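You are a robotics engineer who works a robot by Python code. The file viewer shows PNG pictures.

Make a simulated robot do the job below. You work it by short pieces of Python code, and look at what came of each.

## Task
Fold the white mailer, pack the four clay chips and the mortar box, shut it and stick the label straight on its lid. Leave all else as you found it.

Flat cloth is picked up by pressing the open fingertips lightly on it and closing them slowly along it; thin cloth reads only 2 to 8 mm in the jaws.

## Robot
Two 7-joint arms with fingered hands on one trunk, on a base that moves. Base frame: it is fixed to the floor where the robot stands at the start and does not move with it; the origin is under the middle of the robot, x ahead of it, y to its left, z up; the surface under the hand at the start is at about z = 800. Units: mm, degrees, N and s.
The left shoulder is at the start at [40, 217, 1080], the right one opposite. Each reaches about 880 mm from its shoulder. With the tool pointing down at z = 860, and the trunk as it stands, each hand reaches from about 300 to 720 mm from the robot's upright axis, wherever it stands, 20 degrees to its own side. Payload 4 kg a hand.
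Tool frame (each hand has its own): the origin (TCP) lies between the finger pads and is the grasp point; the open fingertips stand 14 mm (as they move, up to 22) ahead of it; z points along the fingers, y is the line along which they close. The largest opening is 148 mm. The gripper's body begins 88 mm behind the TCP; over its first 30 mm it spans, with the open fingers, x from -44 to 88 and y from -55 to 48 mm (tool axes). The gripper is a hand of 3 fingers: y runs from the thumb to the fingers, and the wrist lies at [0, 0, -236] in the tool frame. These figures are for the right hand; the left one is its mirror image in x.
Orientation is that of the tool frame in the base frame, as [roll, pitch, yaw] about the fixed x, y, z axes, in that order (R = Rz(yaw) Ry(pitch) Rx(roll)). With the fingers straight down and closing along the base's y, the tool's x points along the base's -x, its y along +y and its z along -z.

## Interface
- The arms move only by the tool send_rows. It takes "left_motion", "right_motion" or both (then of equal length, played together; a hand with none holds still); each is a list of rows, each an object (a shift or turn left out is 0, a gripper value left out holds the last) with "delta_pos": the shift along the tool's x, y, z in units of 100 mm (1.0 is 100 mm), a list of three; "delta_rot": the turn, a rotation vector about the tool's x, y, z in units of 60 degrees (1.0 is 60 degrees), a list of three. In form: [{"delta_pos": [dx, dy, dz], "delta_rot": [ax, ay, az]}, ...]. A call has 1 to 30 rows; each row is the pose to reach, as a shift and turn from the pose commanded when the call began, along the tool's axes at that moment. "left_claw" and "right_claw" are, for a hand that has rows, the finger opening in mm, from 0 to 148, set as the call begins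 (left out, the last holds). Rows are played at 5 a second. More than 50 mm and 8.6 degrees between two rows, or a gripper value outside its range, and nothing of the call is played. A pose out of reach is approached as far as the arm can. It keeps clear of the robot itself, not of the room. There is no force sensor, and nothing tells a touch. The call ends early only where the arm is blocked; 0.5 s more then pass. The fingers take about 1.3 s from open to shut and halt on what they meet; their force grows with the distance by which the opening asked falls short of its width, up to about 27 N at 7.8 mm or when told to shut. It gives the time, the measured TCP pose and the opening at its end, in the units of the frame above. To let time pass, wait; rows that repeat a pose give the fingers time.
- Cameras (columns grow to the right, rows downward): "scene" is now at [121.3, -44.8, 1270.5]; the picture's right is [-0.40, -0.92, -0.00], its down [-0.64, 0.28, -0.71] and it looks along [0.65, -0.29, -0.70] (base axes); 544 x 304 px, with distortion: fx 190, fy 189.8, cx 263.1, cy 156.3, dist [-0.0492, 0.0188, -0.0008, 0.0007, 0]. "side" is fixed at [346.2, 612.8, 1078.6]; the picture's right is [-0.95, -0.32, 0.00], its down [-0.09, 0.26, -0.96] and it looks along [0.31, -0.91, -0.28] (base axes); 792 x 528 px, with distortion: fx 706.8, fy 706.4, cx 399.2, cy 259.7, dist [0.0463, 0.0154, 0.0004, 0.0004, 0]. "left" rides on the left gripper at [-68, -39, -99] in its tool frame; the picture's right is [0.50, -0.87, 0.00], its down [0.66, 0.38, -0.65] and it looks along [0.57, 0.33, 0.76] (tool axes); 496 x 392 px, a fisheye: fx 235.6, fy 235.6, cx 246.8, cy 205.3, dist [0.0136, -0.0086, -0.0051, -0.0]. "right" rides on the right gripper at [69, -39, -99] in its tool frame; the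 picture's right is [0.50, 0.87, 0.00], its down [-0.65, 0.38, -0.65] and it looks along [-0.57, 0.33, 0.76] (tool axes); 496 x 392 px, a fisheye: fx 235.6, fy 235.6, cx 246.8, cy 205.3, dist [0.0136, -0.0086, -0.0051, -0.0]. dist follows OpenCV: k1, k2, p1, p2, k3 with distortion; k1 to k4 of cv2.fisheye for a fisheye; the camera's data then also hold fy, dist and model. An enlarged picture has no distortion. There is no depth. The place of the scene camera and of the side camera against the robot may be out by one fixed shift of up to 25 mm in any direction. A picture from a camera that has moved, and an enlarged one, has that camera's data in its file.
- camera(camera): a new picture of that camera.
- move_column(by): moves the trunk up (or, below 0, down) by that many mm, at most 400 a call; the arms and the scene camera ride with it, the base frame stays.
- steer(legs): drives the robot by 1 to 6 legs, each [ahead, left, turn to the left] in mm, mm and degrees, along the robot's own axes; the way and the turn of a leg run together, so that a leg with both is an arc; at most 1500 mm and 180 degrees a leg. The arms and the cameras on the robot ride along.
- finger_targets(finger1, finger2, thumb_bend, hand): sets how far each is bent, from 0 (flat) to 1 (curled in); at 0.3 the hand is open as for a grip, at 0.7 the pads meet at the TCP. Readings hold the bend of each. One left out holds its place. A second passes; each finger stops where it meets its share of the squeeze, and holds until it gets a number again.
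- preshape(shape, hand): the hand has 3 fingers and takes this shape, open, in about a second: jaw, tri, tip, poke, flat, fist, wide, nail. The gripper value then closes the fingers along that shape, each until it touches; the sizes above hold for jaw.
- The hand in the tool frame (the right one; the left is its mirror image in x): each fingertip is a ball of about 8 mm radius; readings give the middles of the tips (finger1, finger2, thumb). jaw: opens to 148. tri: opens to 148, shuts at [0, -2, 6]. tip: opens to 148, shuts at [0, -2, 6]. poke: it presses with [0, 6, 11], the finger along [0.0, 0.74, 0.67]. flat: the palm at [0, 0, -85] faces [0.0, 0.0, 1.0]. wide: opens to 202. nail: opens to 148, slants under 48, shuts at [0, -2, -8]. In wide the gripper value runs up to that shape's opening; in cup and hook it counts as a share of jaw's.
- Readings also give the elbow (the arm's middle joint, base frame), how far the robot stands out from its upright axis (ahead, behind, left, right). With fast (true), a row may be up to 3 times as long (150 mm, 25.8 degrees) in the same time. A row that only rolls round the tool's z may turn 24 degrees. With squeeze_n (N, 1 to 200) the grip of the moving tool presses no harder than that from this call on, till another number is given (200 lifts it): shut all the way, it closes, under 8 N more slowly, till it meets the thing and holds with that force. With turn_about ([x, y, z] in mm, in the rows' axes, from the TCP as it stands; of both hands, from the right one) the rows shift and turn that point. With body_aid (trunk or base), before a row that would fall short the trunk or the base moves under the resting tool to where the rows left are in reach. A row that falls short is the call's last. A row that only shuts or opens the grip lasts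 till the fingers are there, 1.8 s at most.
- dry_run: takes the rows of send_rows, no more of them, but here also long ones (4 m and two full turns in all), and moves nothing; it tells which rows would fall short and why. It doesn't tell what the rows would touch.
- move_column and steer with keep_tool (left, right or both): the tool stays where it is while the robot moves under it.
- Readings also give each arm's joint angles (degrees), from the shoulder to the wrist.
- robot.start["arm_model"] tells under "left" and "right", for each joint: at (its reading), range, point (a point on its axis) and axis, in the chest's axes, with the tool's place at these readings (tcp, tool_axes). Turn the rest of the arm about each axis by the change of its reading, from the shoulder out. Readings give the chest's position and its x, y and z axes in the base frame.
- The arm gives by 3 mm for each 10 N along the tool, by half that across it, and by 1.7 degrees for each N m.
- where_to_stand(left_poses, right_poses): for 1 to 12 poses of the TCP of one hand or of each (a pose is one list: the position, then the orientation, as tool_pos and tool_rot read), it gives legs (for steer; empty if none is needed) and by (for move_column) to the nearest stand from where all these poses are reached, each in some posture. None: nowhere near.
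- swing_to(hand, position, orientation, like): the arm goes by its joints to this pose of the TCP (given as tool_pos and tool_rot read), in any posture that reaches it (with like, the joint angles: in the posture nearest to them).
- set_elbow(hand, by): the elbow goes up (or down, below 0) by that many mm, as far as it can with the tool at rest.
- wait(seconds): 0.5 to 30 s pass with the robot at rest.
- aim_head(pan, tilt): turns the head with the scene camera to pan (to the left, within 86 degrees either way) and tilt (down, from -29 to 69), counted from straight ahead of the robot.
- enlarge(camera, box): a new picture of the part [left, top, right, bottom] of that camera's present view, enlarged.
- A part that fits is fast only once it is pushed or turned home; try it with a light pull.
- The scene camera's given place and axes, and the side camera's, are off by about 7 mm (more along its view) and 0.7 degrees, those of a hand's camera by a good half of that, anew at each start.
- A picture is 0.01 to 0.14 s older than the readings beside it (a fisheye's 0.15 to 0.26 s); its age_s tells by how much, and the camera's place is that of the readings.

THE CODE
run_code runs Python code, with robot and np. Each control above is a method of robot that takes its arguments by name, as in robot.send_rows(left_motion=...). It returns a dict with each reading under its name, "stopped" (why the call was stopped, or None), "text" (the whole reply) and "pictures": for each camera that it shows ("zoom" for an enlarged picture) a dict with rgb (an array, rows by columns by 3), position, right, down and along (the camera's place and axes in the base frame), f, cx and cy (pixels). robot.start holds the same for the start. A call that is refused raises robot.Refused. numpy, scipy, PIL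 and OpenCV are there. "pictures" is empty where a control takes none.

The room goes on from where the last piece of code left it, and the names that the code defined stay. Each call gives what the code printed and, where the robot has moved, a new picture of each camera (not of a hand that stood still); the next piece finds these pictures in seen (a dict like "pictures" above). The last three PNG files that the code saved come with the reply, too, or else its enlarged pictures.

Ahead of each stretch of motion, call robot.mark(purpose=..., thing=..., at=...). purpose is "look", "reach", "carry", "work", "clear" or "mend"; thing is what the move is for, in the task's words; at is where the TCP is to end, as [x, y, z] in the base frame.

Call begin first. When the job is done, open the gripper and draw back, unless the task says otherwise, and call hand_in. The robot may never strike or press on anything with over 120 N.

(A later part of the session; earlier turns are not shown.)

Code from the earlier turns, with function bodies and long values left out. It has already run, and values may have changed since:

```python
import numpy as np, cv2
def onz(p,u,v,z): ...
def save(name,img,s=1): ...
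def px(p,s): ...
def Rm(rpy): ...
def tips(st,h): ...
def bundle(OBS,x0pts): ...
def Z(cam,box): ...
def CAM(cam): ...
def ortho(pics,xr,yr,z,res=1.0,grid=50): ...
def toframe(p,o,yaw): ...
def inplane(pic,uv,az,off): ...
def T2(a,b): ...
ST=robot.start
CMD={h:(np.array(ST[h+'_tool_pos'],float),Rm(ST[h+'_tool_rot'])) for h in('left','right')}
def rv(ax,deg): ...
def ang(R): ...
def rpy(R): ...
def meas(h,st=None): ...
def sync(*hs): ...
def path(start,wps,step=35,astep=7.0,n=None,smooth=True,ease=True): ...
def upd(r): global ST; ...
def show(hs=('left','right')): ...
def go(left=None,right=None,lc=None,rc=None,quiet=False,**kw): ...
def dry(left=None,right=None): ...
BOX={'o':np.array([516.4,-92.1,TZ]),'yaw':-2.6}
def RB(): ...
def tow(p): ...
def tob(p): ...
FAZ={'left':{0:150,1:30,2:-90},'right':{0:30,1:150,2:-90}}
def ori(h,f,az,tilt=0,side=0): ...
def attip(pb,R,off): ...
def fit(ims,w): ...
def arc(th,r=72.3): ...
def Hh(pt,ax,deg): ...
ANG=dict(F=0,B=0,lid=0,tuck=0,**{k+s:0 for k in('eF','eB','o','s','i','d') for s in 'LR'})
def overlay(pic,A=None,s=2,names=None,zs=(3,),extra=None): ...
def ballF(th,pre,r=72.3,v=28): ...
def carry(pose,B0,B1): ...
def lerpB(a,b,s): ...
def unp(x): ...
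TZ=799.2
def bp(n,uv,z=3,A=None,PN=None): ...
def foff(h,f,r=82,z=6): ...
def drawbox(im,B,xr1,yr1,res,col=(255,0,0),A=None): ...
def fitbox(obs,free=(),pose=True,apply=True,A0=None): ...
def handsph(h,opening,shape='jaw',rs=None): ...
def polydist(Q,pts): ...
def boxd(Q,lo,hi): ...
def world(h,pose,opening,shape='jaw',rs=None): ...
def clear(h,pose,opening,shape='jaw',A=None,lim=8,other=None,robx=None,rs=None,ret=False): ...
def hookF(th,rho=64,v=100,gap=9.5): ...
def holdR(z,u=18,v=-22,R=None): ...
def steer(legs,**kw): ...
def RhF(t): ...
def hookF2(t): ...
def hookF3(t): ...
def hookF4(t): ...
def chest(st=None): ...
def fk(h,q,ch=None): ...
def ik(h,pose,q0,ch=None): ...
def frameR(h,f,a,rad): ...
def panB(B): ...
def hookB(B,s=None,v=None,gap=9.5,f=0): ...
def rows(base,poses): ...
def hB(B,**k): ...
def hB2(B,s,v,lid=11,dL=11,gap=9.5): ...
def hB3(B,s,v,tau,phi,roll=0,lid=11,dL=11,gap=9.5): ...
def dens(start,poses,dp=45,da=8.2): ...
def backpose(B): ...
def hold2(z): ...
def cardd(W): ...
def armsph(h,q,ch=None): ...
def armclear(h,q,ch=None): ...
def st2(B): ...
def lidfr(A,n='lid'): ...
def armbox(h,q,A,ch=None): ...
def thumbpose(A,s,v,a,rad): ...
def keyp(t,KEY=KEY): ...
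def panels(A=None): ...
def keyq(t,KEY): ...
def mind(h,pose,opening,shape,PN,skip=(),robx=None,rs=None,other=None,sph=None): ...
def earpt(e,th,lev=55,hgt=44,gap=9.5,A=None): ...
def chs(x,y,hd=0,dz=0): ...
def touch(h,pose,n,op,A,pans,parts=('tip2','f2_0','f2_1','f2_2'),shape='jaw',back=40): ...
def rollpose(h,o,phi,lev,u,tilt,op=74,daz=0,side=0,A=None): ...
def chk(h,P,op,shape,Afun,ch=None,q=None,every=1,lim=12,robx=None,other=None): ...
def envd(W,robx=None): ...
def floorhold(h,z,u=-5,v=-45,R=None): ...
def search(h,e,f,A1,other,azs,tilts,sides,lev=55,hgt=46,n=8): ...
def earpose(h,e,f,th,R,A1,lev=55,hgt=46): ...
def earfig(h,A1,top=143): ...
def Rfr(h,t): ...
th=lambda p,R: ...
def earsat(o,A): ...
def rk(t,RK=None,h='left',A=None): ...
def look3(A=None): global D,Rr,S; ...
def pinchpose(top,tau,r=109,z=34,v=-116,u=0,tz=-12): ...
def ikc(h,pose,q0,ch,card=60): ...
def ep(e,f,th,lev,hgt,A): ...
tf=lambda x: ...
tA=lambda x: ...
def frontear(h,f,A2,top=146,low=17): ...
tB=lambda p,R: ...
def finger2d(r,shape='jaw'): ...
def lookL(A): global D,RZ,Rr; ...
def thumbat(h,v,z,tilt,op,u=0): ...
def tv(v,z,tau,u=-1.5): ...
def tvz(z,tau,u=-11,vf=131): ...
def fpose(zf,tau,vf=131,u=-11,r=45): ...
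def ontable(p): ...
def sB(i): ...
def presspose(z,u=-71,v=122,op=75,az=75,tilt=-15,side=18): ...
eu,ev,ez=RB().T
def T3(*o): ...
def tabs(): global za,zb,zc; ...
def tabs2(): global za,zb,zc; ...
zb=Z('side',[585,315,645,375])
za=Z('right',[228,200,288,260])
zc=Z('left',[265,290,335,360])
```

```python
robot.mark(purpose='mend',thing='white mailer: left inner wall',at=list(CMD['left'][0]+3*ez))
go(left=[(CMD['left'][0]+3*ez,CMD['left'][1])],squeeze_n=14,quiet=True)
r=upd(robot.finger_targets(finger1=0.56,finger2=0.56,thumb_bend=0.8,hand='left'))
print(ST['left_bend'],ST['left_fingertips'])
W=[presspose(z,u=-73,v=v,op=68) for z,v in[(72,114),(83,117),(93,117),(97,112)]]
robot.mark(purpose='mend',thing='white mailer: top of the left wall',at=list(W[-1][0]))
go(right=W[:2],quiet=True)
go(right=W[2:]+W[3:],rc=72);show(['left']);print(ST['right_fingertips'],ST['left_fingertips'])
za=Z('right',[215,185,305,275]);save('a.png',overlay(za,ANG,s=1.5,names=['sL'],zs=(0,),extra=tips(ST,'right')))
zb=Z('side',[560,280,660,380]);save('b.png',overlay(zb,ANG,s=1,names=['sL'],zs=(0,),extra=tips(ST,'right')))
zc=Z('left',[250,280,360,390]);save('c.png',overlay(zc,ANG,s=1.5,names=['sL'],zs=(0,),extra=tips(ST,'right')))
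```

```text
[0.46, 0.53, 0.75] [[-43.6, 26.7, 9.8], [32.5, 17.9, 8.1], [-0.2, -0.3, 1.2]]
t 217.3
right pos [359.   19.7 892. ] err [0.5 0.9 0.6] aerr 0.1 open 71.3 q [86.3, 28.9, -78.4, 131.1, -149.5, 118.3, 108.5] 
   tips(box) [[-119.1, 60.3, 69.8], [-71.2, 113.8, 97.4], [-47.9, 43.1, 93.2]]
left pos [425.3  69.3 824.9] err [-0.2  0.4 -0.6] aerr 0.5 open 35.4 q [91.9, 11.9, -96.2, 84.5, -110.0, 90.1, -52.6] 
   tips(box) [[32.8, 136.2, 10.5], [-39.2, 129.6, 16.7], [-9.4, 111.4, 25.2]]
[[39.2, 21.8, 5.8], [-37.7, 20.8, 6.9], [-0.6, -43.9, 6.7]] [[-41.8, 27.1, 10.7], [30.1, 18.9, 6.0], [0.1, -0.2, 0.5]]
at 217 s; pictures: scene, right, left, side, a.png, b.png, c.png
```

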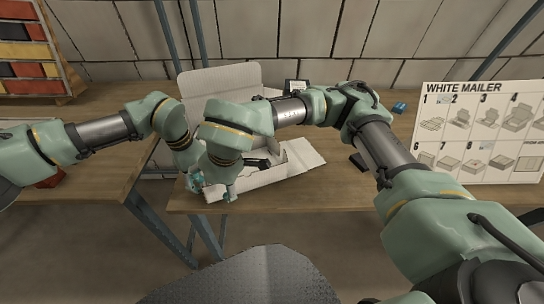

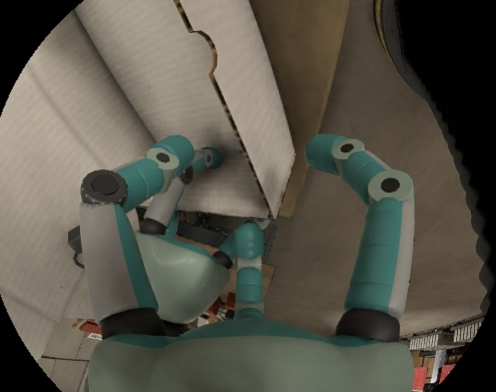

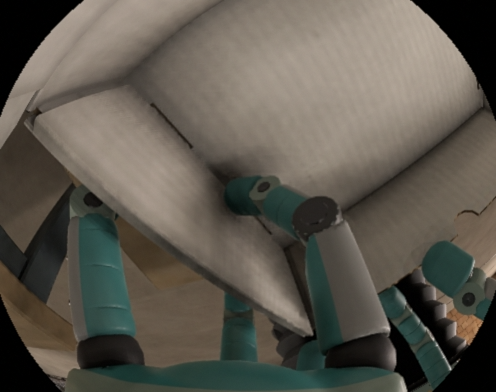

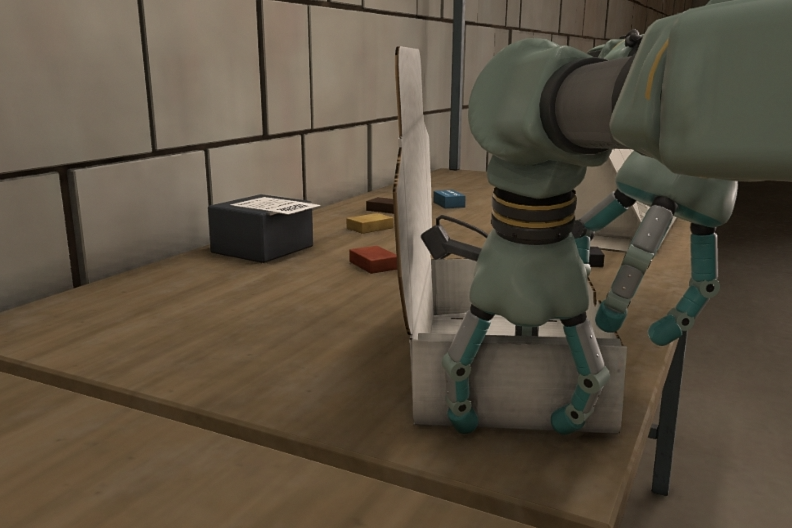

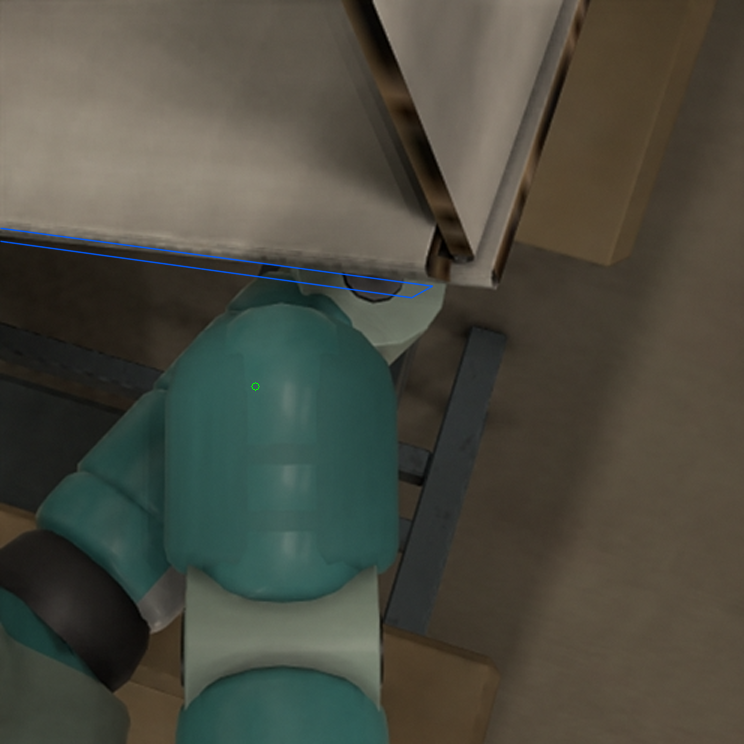

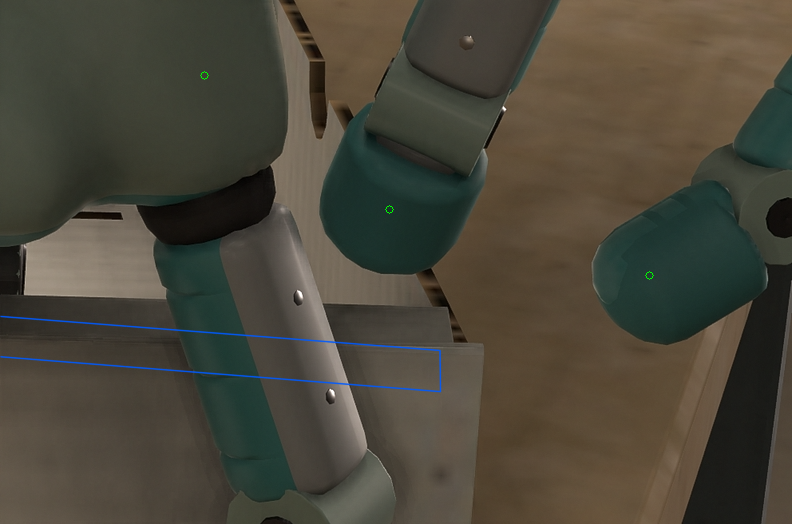

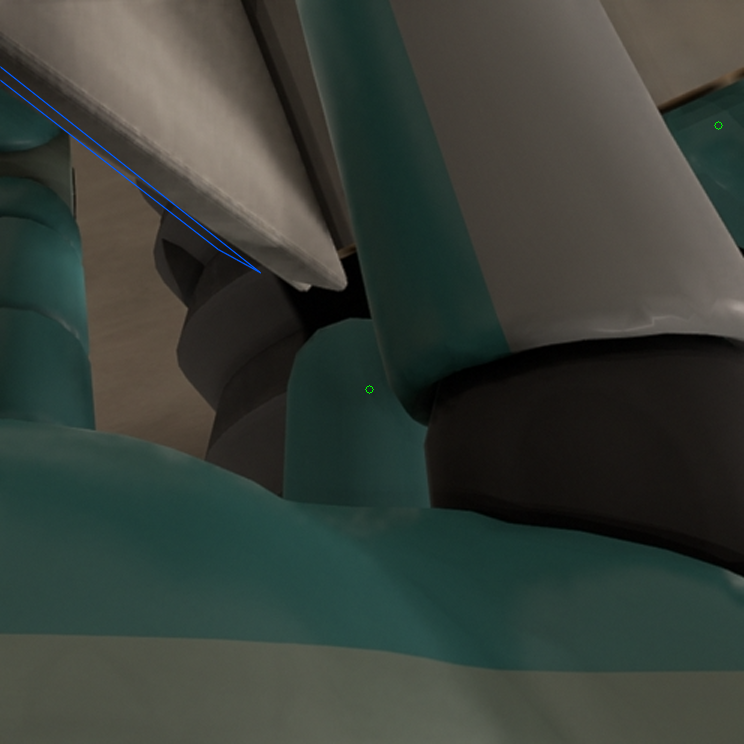

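```python
for nm,o in [('ridge ab',[(za,1.5,(433,278)),(zb,1,(448,307))]),('ridge bc',[(zc,1.5,(345,288)),(zb,1,(448,307))]),('outer top ab',[(za,1.5,(497,287)),(zb,1,(483,345))]),
             ('tip ab',[(za,1.5,(283,386)),(zb,1,(394,207))]),('tip bc',[(zc,1.5,(368,398)),(zb,1,(394,207))])]:
    X,r=T3(*o);print(nm,tob(X).round(1),np.round(r,1))
zc=Z('left',[130,80,220,170]);save('c.png',zc,1.5)
```

```text
ridge ab [-82.  115.3  82.8] [1.4 1.4]
ridge bc [-80.9 114.8  83.6] [0.7 0.7]
outer top ab [-86.6 120.7  79.4] [1.2 1.2]
tip ab [-72.7 113.5  97.3] [1. 1.]
tip bc [-71.6 114.4  98. ] [0.1 0.1]
at 217 s; pictures: c.png
```

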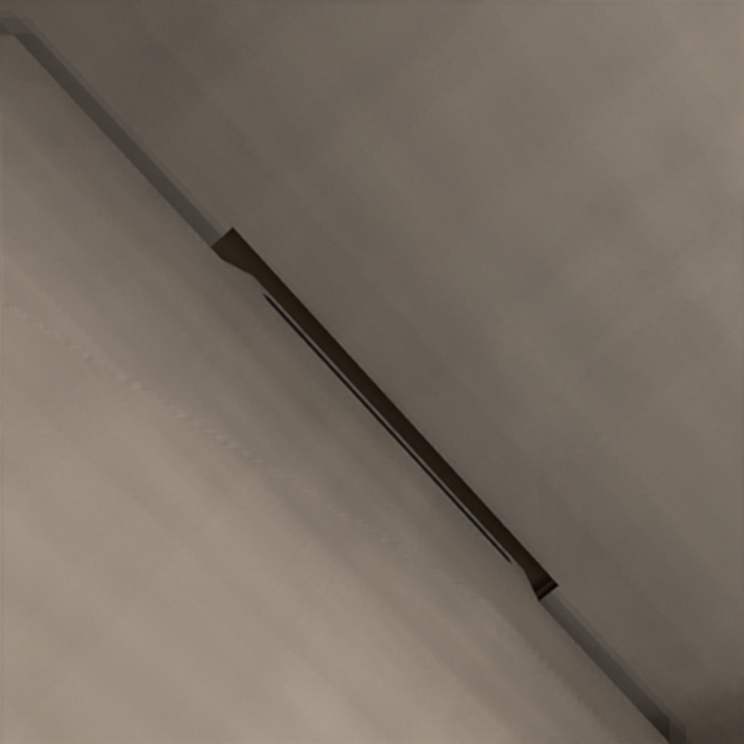

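```python
W=[presspose(z,u=-73,v=v,op=68) for z,v in[(92,110.7),(87,110.5),(82,110.2),(78,109.8),(74,109.3),(71,108.8),(68,108.3)]]
PLd=path(CMD['left'],[(CMD['left'][0]-3*ez,CMD['left'][1])],n=3,ease=False)
robot.mark(purpose='work',thing='white mailer: top of the left wall',at=list(W[-1][0]))
r=go(right=W,left=[CMD['left']]+PLd);print(ST['right_fingertips'],ST['right_bend'])
zb=Z('side',[395,310,455,360]);za=Z('side',[585,315,645,365]);save('b.png',np.hstack([zb['rgb'][:,100:650],za['rgb'][:,100:700]]))
zc=Z('left',[130,80,220,170]);save('c.png',zc,1.5)
zd=Z('left',[265,290,335,360]);save('a.png',zd,1.2)
```

```text
t 219.3
left pos [423.9  69.5 823.5] err [-1.6  0.6  1. ] aerr 0.3 open 35.6 q [91.6, 11.7, -96.4, 84.3, -110.3, 89.7, -52.5] 
   tips(box) [[31.5, 136.4, 9.2], [-40.9, 129.0, 15.2], [-10.7, 111.8, 23.8]]
right pos [358.1  18.7 872.8] err [-1.   3.6 10.4] aerr 2.2 open 74.4 q [82.8, 30.5, -79.4, 132.8, -153.2, 115.5, 109.7] 
   tips(box) [[-119.6, 59.9, 49.6], [-71.4, 118.7, 83.6], [-48.7, 42.5, 73.7]]
[[39.2, 21.8, 5.8], [-44.0, 23.4, 5.0], [-0.6, -43.9, 6.7]] [0.51, 0.48, 0.51]
at 219 s; pictures: scene, right, side, b.png, c.png, a.png
```

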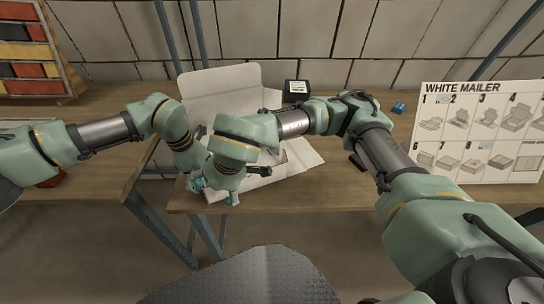

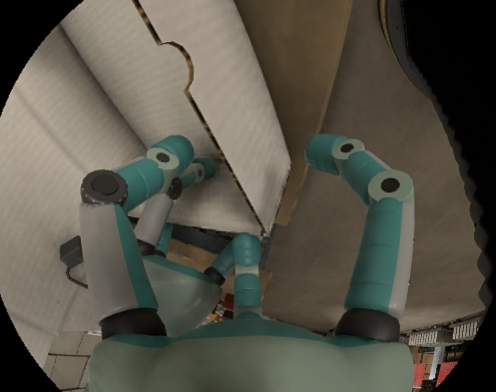

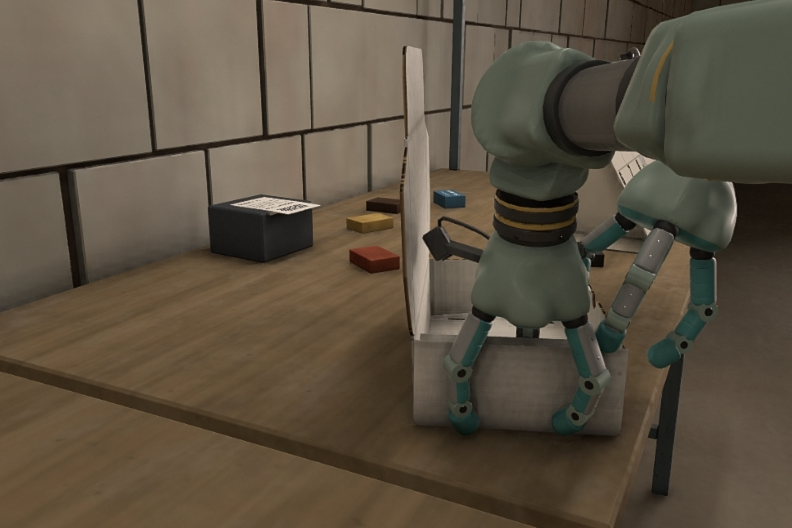

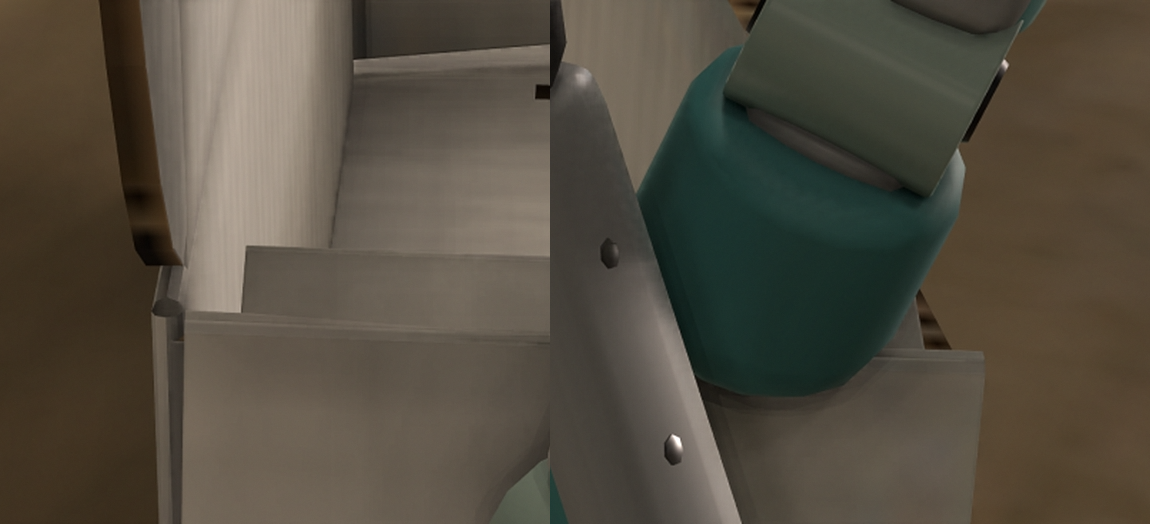

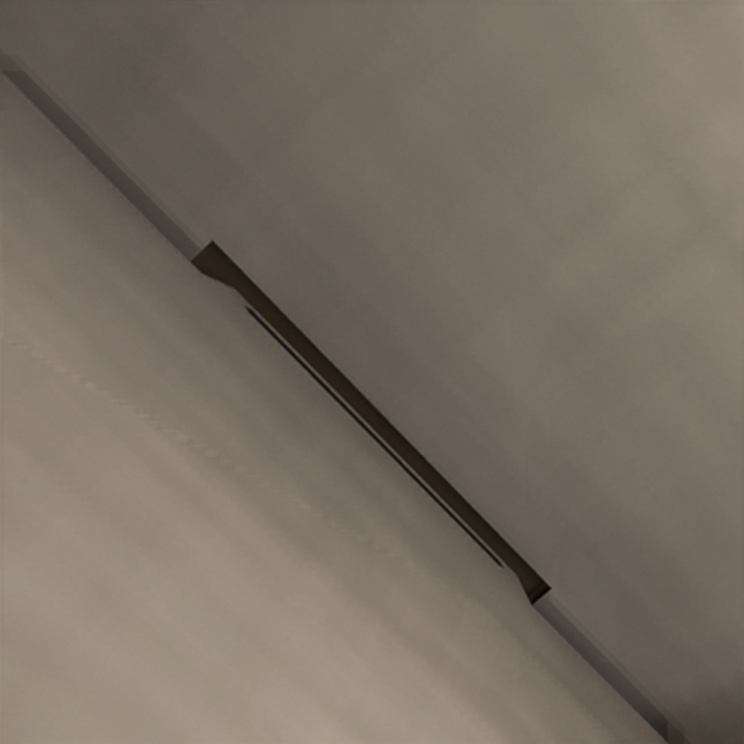

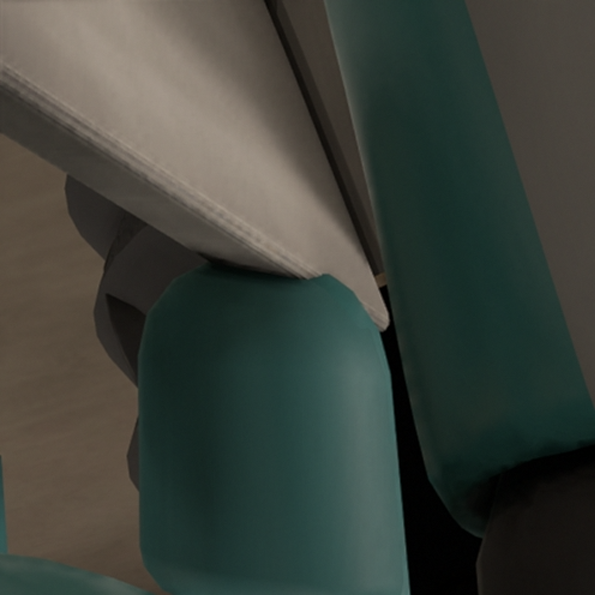

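```python
obs=[(zb,1,(283,313),'oL',(82,197),0)]
# box frame from the ridge ends: back end (side zoom) and front end
Rr=CAM('right');L=CAM('left')
print(tob(onz(zc,*px((213,240),1.5),TZ+3)),tob(onz(zc,*px((550,589),1.5),TZ+3)))
lw=world('left',meas('left'),0,rs=[50,36,3])
old=dict(BOX)
c=tow([-81.5,115.8,0]);BOX['yaw']=8+3.6;BOX['o']=c-RB()@np.array([-78.8,119.2,0]);eu,ev,ez=RB().T
ANG.update(sL=62,iL=118,oL=90);PN=panels(ANG);print(BOX,bp('iL',(-78.5,203.5),0),bp('sL',(-78.5,203.5),0))
save('a.png',overlay(L,ANG,s=2));save('c.png',overlay(Rr,ANG,s=2))
sph=handsph('right',0);C,r,nm=sph;nm_=np.array(nm);ch=chest();qr=ST['right_joint angles']
def lean(az,t,roll):
    e=np.array([np.cos(np.radians(az)),np.sin(np.radians(az)),0]);return RB()@rv(np.cross([0,0,1],e),t)@RB().T@ori('right',1,roll)
res=[]
for az in [165,180,195,210,230,250]:
  for t in [20,26,32,38]:
    for roll in range(0,130,15):
      R=lean(az,t,roll);T=np.array([R@foff('right',f,8) for f in range(3)]);f=T[:,2].argmin()
      for u in[-70,-62,-54]:
        ps=attip([u,117,81],R,foff('right',f,8));W=ps[0]+C@R.T
        dh=(np.linalg.norm(W[:,None]-lw[0],axis=2)-lw[1]-r[:,None]).min()
        if dh<7: continue
        sk=[(p,x) for p in['sL','iL','oL','eFL'] for x in['tip%d'%f]]+[(p,x) for p in['sL','iL'] for x in['tip0','tip1','tip2','f0_2','f1_2','f2_2']]
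        m=mind('right',ps,0,'jaw',PN,skip=sk,sph=sph)
        res.append((min(dh-5,m[0]),round(dh,1),m,az,t,roll,u,f,np.round(np.sort(T[:,2]-T[f,2])[1:],1)))
res.sort(key=lambda x:-x[0])
for x in res[:16]:
    R=lean(*x[3:6]);q,e=ik('right',attip([x[6],117,81],R,foff('right',x[7],8)),qr,ch);print(x,q.round(),round(e,1))
```

```text
[ 54.4 124.    3. ] [ 20.3 120.9   3. ]
{'o': array([454.3, -37.6, 799.2]), 'yaw': 11.6} [-78.8 117.8  77.3] [-78.8 120.   78.6]
(-1.9, np.float64(7.2), (-1.9, 'F', 'f0_2'), 210, 38, 75, -70, np.int64(0), array([6. , 8.2])) [  82.   28.  -82.  135. -164.  109.  117.] 0.0
(-2.0, np.float64(7.7), (-2.0, 'F', 'f0_2'), 195, 38, 75, -70, np.int64(0), array([7.4, 7.4])) [  94.   21.  -95.  133. -164.  113.  125.] 0.0
at 219 s; pictures: a.png, c.png
```

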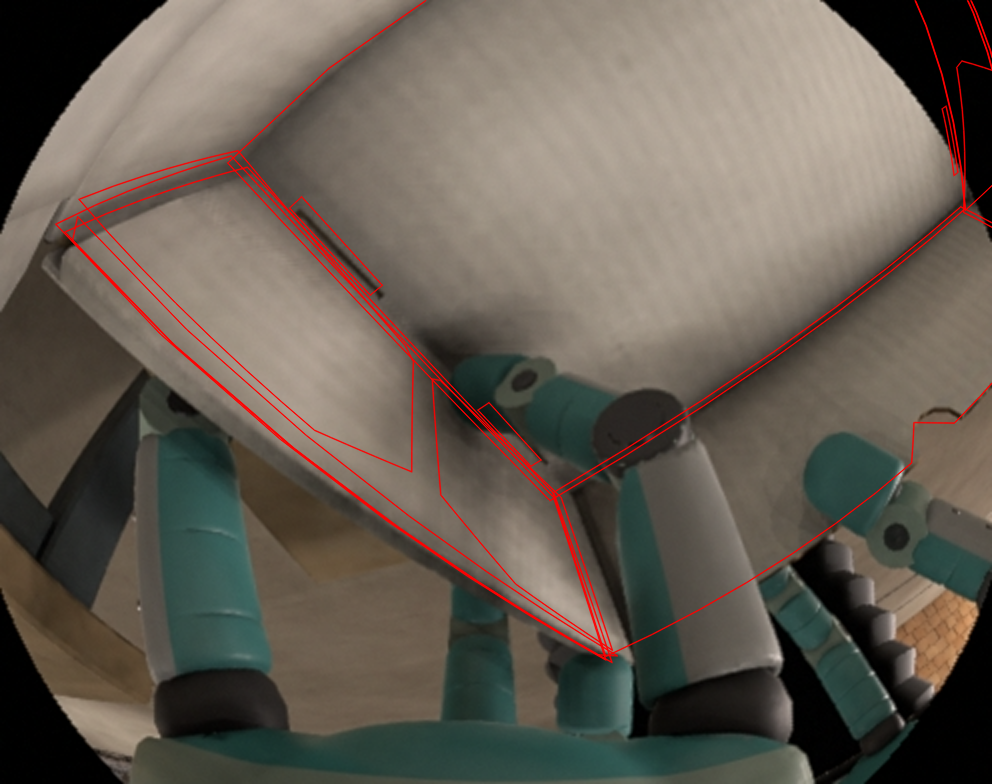

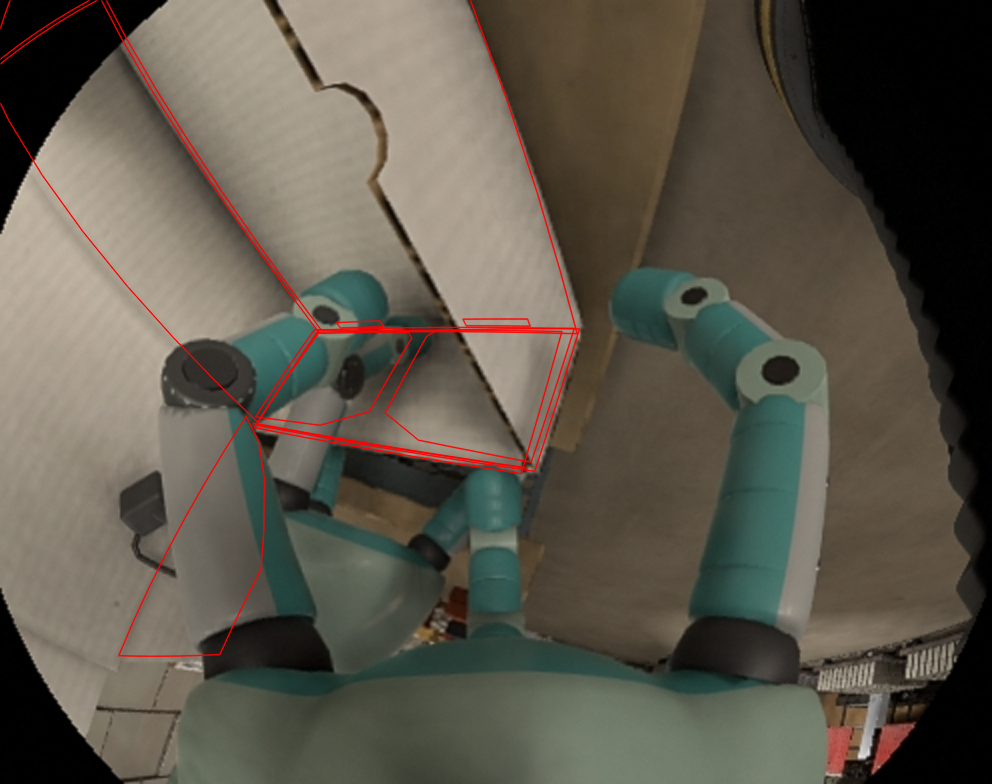

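```python
def rstep(dz,dv,n=3,**kw):
    p,R=CMD['right'];P=path(CMD['right'],[(p+dz*ez+dv*ev,R)],n=n,ease=False);go(right=P,quiet=True,**kw)
    p,R=meas('right');print('err(box)',(RB().T@(p-CMD['right'][0])).round(1),'tip',tob(tips(ST,'right'))[1].round(1),ST['right_fingertips'][1],'t',ST['t'])
def look3():
    global za,zb,zc,zd
    zb=Z('side',[395,310,455,360]);za=Z('side',[585,315,645,365]);save('b.png',np.hstack([zb['rgb'][:,100:650],za['rgb'][:,100:700]]))
    zc=Z('left',[130,80,220,170]);zd=Z('left',[265,290,335,360]);ze=Z('right',[222,200,282,260]);save('c.png',np.hstack([zc['rgb'],zd['rgb'],ze['rgb']]))
print('tip',tob(tips(ST,'right'))[1].round(1))
robot.mark(purpose='mend',thing='white mailer: top of the left wall',at=list(CMD['right'][0]+9*ez))
rstep(9,-1);look3()
```

```text
tip [-68.6 121.4  83.6]
err(box) [-0.1  4.3  7.5] tip [-71.  118.6  84.8] [-39.0, 24.0, 7.5] t 220.5
at 220 s; pictures: scene, right, side, b.png, c.png
```

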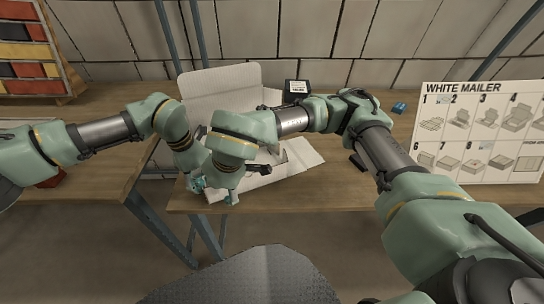

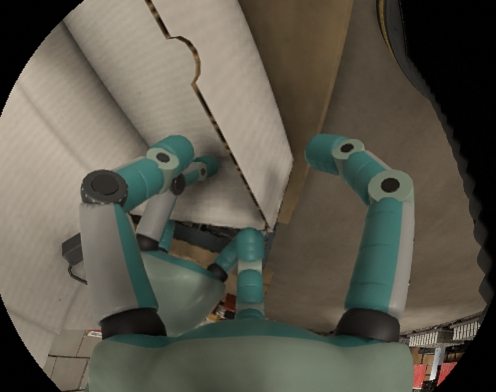

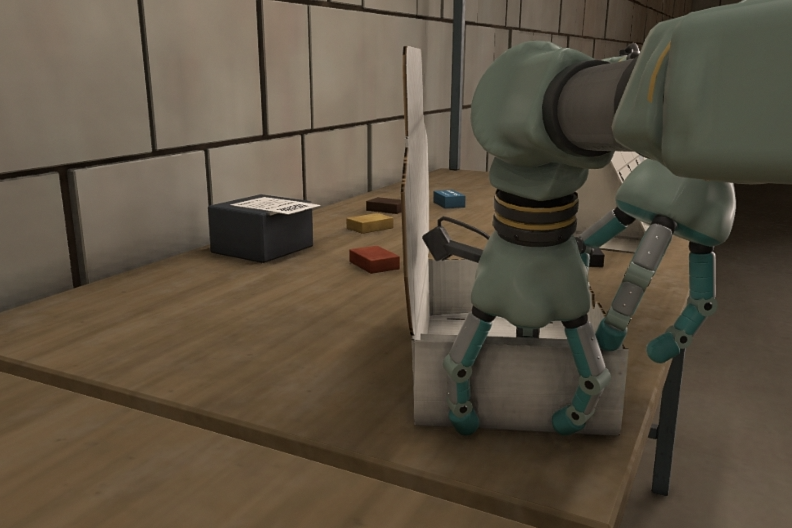

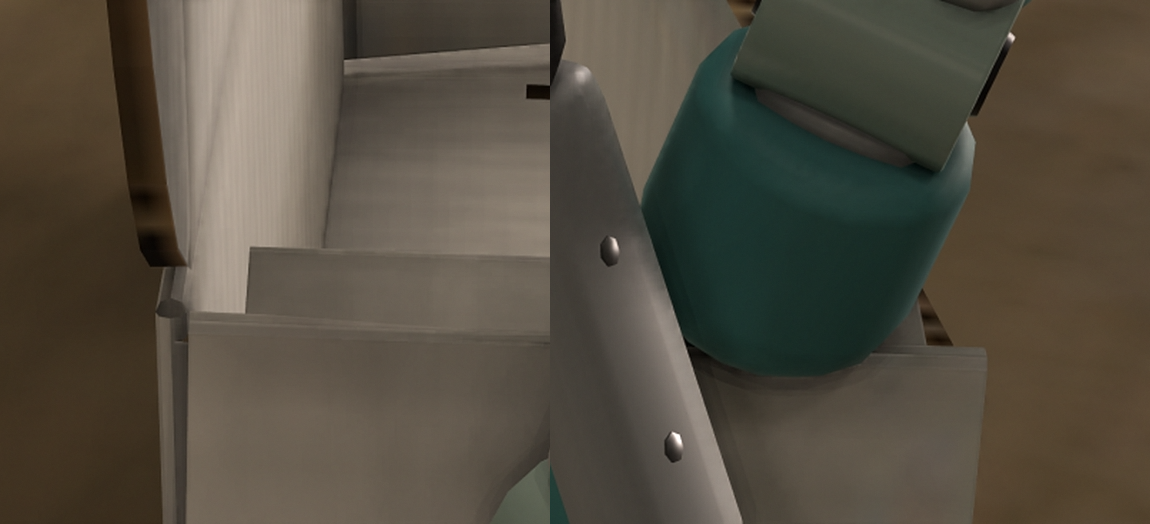

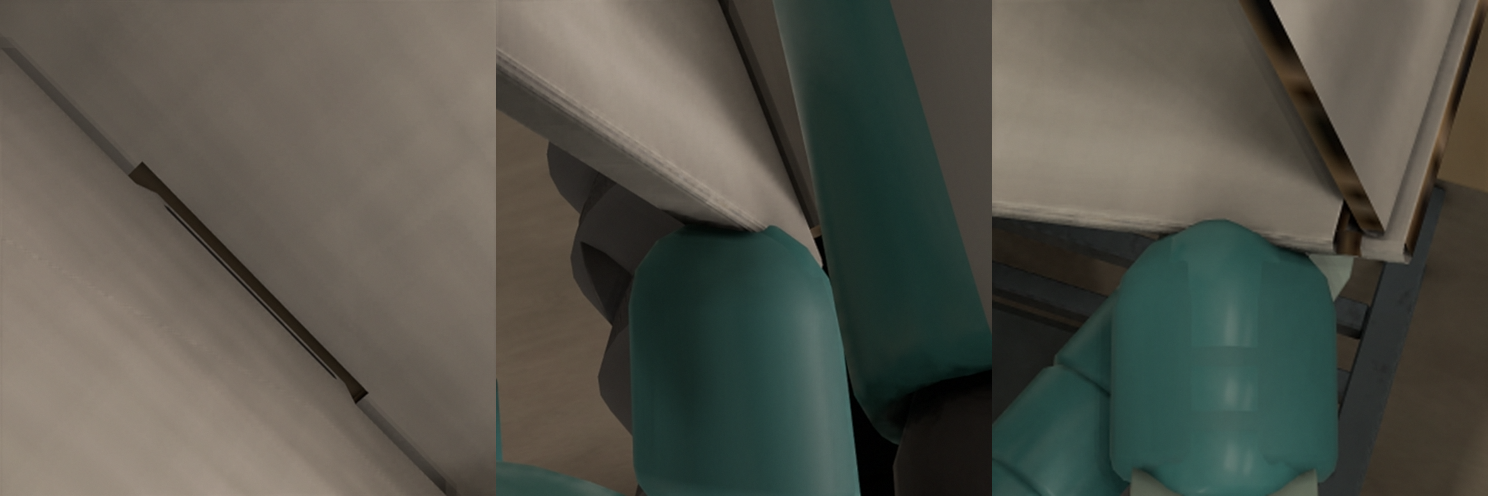

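```python
pr,Rr_=CMD['right'];pl,Rl_=CMD['left']
PR=[(pr+dz*ez+dv*ev,Rr_) for dz,dv in[(-4,0),(-8,-0.3),(-11,-0.6),(-14,-0.9),(-16,-1.2),(-18,-1.4),(-18,-1.4),(-18,-1.4)]]
PLs=[(pl+dz*ez,Rl_) for dz in[2,7,12,13,10,6,3,0]]
robot.mark(purpose='work',thing='white mailer: top of the left wall',at=list(PR[-1][0]))
go(left=PLs,right=PR,quiet=True)
p,R=meas('right');print('err(box)',(RB().T@(p-CMD['right'][0])).round(1),'tip',tob(tips(ST,'right'))[1].round(1),ST['right_fingertips'][1]);show()
look3()
```

```text
err(box) [-1.1  6.3 18. ] tip [-69.2 119.1  80.9] [-41.9, 21.4, 7.2]
left pos [423.2  70.4 826.4] err [-2.3  1.5  3.9] aerr 0.2 open 33.8 q [91.8, 11.6, -96.4, 83.7, -109.8, 89.9, -53.1] 
   tips(box) [[32.3, 133.5, 12.6], [-36.6, 129.7, 18.9], [-8.4, 110.9, 25.3]]
right pos [357.2  18.7 871.4] err [-2.3  6.  18. ] aerr 4.0 open 73.5 q [81.6, 31.5, -79.0, 133.6, -154.3, 113.8, 109.9] 
   tips(box) [[-120.7, 66.2, 47.4], [-69.2, 119.1, 80.9], [-51.3, 44.5, 72.2]]
at 223 s; pictures: scene, right, side, b.png, c.png
```

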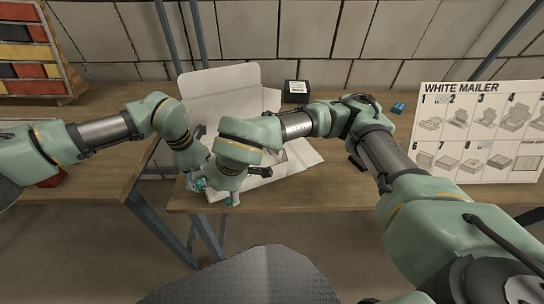

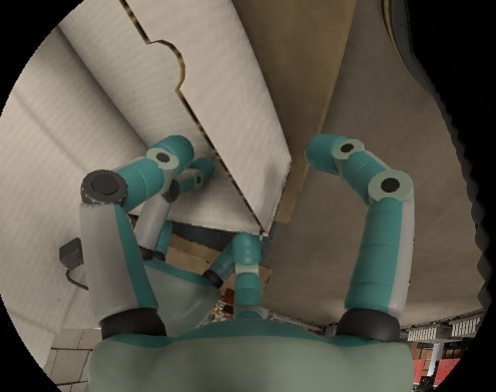

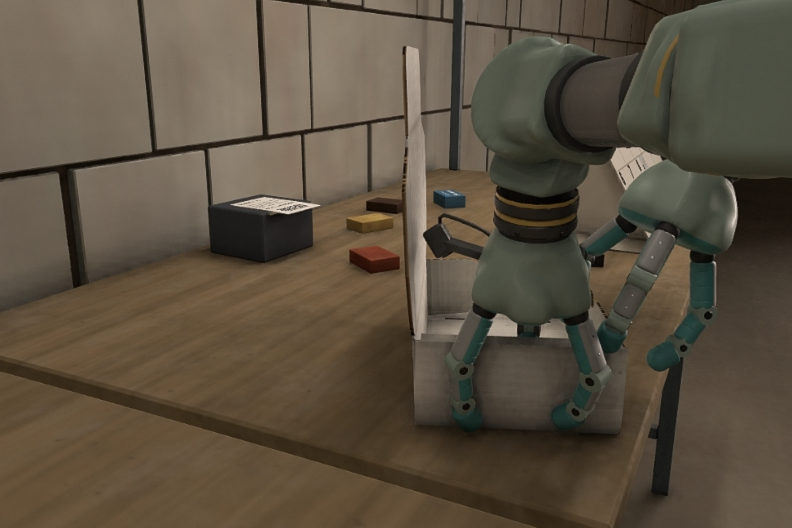

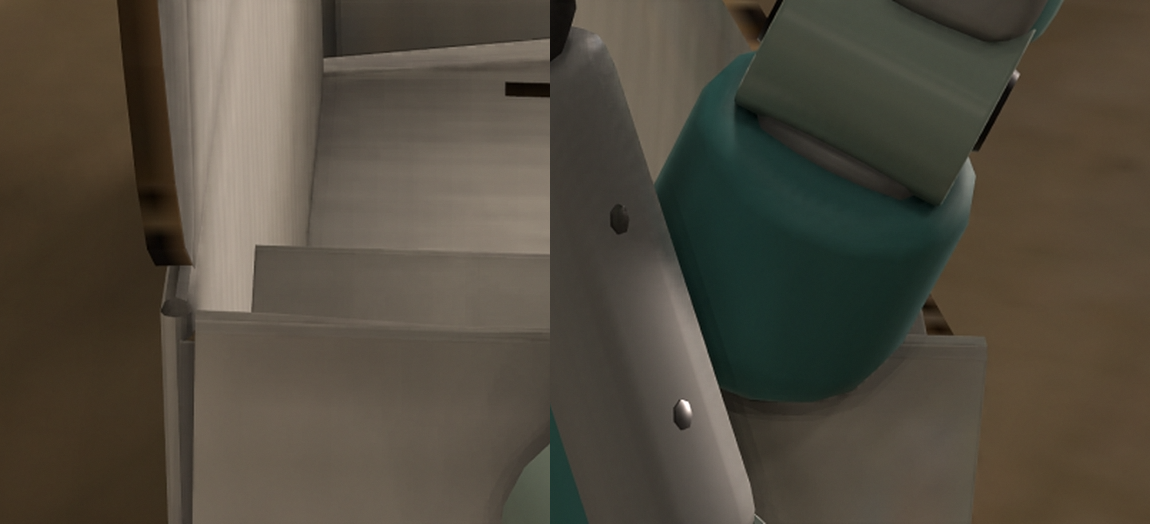

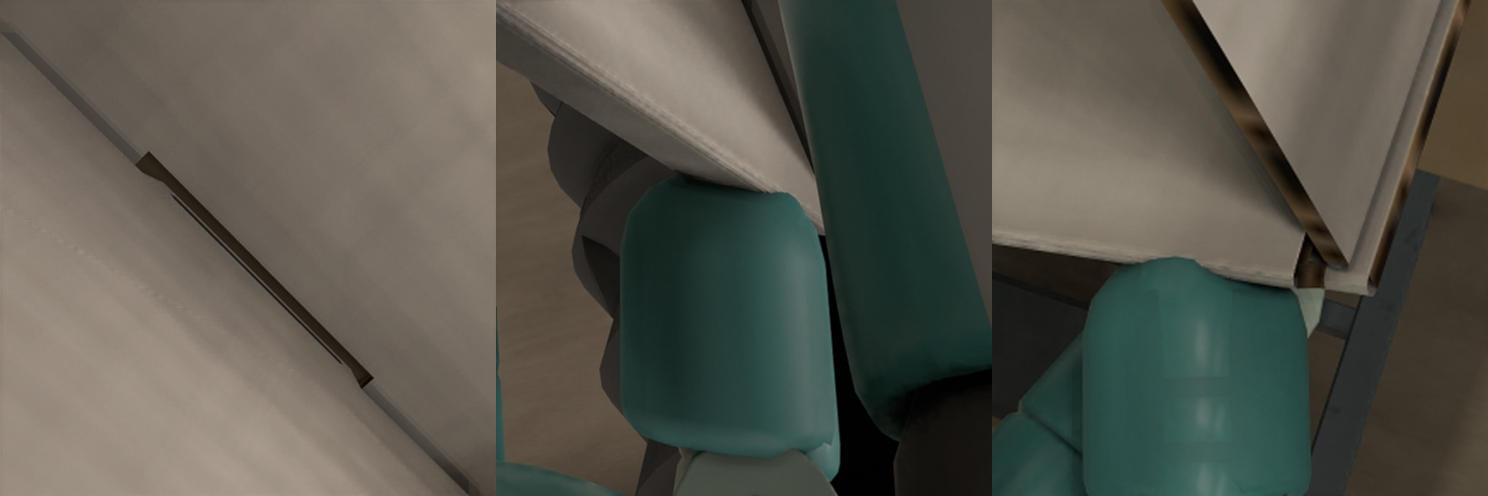

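```python
lw=world('left',meas('left'),0,rs=[47,34,3]);PN=panels(ANG);res=[];f=1
for op in [16,30,44,60,76]:
    sph=handsph('right',op);C,r,nm=sph;j=finger2d(op/2+8)
    for u in [-72]:
      for az in [50,65,80,95,110]:
        for tilt in [-20,-14,-8,-2,4,10]:
          for side in [12,18,24,30,36]:
            R=ori('right',f,az,tilt,side);ps=attip([u,117,82],R,foff('right',f,op/2+8))
            a=np.radians(FAZ['right'][f]);e=np.array([np.cos(a),np.sin(a),0]);ax=R@np.cross([0,0,1],e)
            d=R@(e*(j[3][0]-j[0][0])+[0,0,j[3][1]-j[0][1]]);lev=-np.cross(d,[0,0,1])@ax*-1
            if abs(lev)>14: continue
            W=ps[0]+C@R.T
            dh=(np.linalg.norm(W[:,None]-lw[0],axis=2)-lw[1]-r[:,None]).min()
            if dh<4: continue
            sk=[(p,x) for p in['sL','iL','oL','eFL','F'] for x in['tip%d'%f,'f%d_2'%f]]
            m=mind('right',ps,op,'jaw',PN,skip=sk,sph=sph)
            res.append((round(min(dh,m[0]),1),round(dh,1),m,op,u,az,tilt,side,round(lev)))
res.sort(key=lambda x:-x[0])
for x in res[:14]:
    q,e=ik('right',attip([x[4],117,82],ori('right',1,*x[5:8]),foff('right',1,x[3]/2+8)),ST['right_joint angles'],chest());print(x,q.round(),round(e,1))
R=ori('right',1,71.4,-15,18);j=finger2d(44);a=np.radians(150);e=np.array([np.cos(a),np.sin(a),0]);print('now',np.cross(R@(e*(j[3][0]-j[0][0])+[0,0,j[3][1]-j[0][1]]),[0,0,1])@(R@np.cross([0,0,1],e)),np.array(j))
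```

```text
(20.6, np.float64(20.7), (20.6, 'iL', 'f1_1'), 76, -72, 80, -2, 36, 10) [  97.   19.  -99.  134. -164.  127.  112.] 0.0
(np.float64(20.5), np.float64(20.5), (21.4, 'iL', 'f1_1'), 76, -72, 80, -2, 30, 11) [  95.   21.  -93.  131. -158.  125.  107.] 0.0
(np.float64(20.0), np.float64(20.0), (20.5, 'iL', 'f1_1'), 76, -72, 80, 4, 36, 2) [  99.   14. -100.  131. -161.  131.  112.] 0.0
(np.float64(19.7), np.float64(19.7), (22.1, 'sL', 'f1_1'), 76, -72, 80, -2, 24, 12) [  93.   23.  -89.  127. -152.  123.  103.] 0.0
(np.float64(19.6), np.float64(19.6), (21.2, 'sL', 'f1_1'), 76, -72, 80, 4, 30, 2) [  98.   17.  -96.  127. -155.  129.  107.] 0.0
(np.float64(19.0), np.float64(19.0), (21.2, 'iL', 'f1_1'), 76, -72, 65, -2, 36, 10) [  98.   12.  -99.  129. -162.  137.  122.] 0.0
(np.float64(19.0), np.float64(19.0), (22.0, 'iL', 'f1_1'), 76, -72, 80, 4, 24, 3) [  96.   19.  -92.  124. -150.  127.  103.] 0.0
(np.float64(18.8), np.float64(18.8), (19.8, 'F', 'tip0'), 60, -72, 80, -2, 24, 4) [  93.   22.  -89.  126. -152.  123.  103.] 0.0
(np.float64(18.8), np.float64(18.8), (19.0, 'F', 'tip2'), 76, -72, 65, -2, 30, 11) [  96.   15.  -95.  127. -158.  134.  118.] 0.0
(np.float64(18.6), np.float64(18.6), (20.1, 'oL', 'f1_1'), 76, -72, 80, 10, 36, -6) [ 102.   10. -102.  126. -157.  134.  111.] 0.0
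(np.float64(18.4), np.float64(18.4), (19.5, 'F', 'tip0'), 60, -72, 80, 4, 36, -4) [  99.   13. -100.  129. -161.  131.  112.] 0.0
(np.float64(18.1), np.float64(18.1), (21.1, 'sL', 'f1_1'), 76, -72, 80, 10, 30, -6) [ 100.   13.  -98.  123. -152.  132.  106.] 0.0
(18.0, np.float64(19.3), (18.0, 'F', 'tip0'), 60, -72, 80, -2, 30, 4) [  95.   20.  -93.  130. -158.  125.  107.] 0.0
(np.float64(17.9), np.float64(17.9), (21.0, 'F', 'tip0'), 60, -72, 80, 4, 30, -4) [  98.   16.  -96.  126. -155.  129.  107.] 0.0
now 30.274271626798967 [[ 36.5 -89. ]
 [ 63.9 -46. ]
 [ 54.2 -13.9]
 [ 44.    6. ]]
at 223 s; pictures: none, as the robot has not moved
```

```python
def press2(z,v,u=-70,op=76,az=80,tilt=1,side=22): return attip([u,v,z],ori('right',1,az,tilt,side),foff('right',1,op/2+8))
pr,Rr_=CMD['right']
P1=[(pr+dz*ez+dv*ev,Rr_) for dz,dv in[(12,3),(24,7)]]
P2=path(P1[-1],[press2(96,115)],astep=5,ease=False)
print([clear('right',p,76,lim=12,other=lw[:2]) for p in P2])
robot.mark(purpose='mend',thing='white mailer: top of the left wall',at=list(P2[-1][0]))
go(right=P1,quiet=True);go(right=P2+P2[-1:],rc=76);show(['left'])
def meas3():
    global za,zb,zc
    za=Z('right',[215,185,305,275]);save('a.png',overlay(za,ANG,s=1.5,names=['sL'],zs=(0,),extra=tips(ST,'right')))
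    zb=Z('side',[560,280,660,380]);save('b.png',overlay(zb,ANG,s=1,names=['sL'],zs=(0,),extra=tips(ST,'right')))
    zc=Z('left',[250,280,360,390]);save('c.png',overlay(zc,ANG,s=1.5,names=['sL'],zs=(0,),extra=tips(ST,'right')))
meas3()
```

```text
['F:tip1=7.7 F:f1_2=11.4 eFL:tip1=6.1 eFL:f1_2=11.4 oL:tip1=4.8 oL:f1_2=9.5 sL:tip1=0.2 sL:f1_2=6.1 iL:tip1=0.2 iL:f1_2=6.1', 'F:tip1=10 eFL:tip1=9.2 oL:tip1=7.9 sL:tip1=3.3 sL:f1_2=8.9 iL:tip1=3.3 iL:f1_2=8.9', 'oL:tip1=11.1 sL:tip1=6.4 sL:f1_2=11.6 iL:tip1=6.4 iL:f1_2=11.6', 'sL:tip1=9.7 iL:tip1=9.7']
t 225.0
right pos [359.6  16.2 902.6] err [-1.8  1.2  1.1] aerr 0.2 open 75.1 q [96.2, 20.9, -87.8, 125.3, -147.0, 126.6, 101.1] 
   tips(box) [[-119.9, 55.0, 83.3], [-72.0, 115.1, 96.9], [-46.9, 41.8, 112.9]]
left pos [424.6  69.1 824.9] err [-0.9  0.2  2.4] aerr 0.4 open 33.3 q [91.9, 11.8, -96.4, 84.5, -110.0, 89.9, -52.4] 
   tips(box) [[33.3, 132.2, 10.9], [-35.6, 128.1, 17.6], [-8.1, 109.5, 24.6]]
at 225 s; pictures: scene, right, side, a.png, b.png, c.png
```

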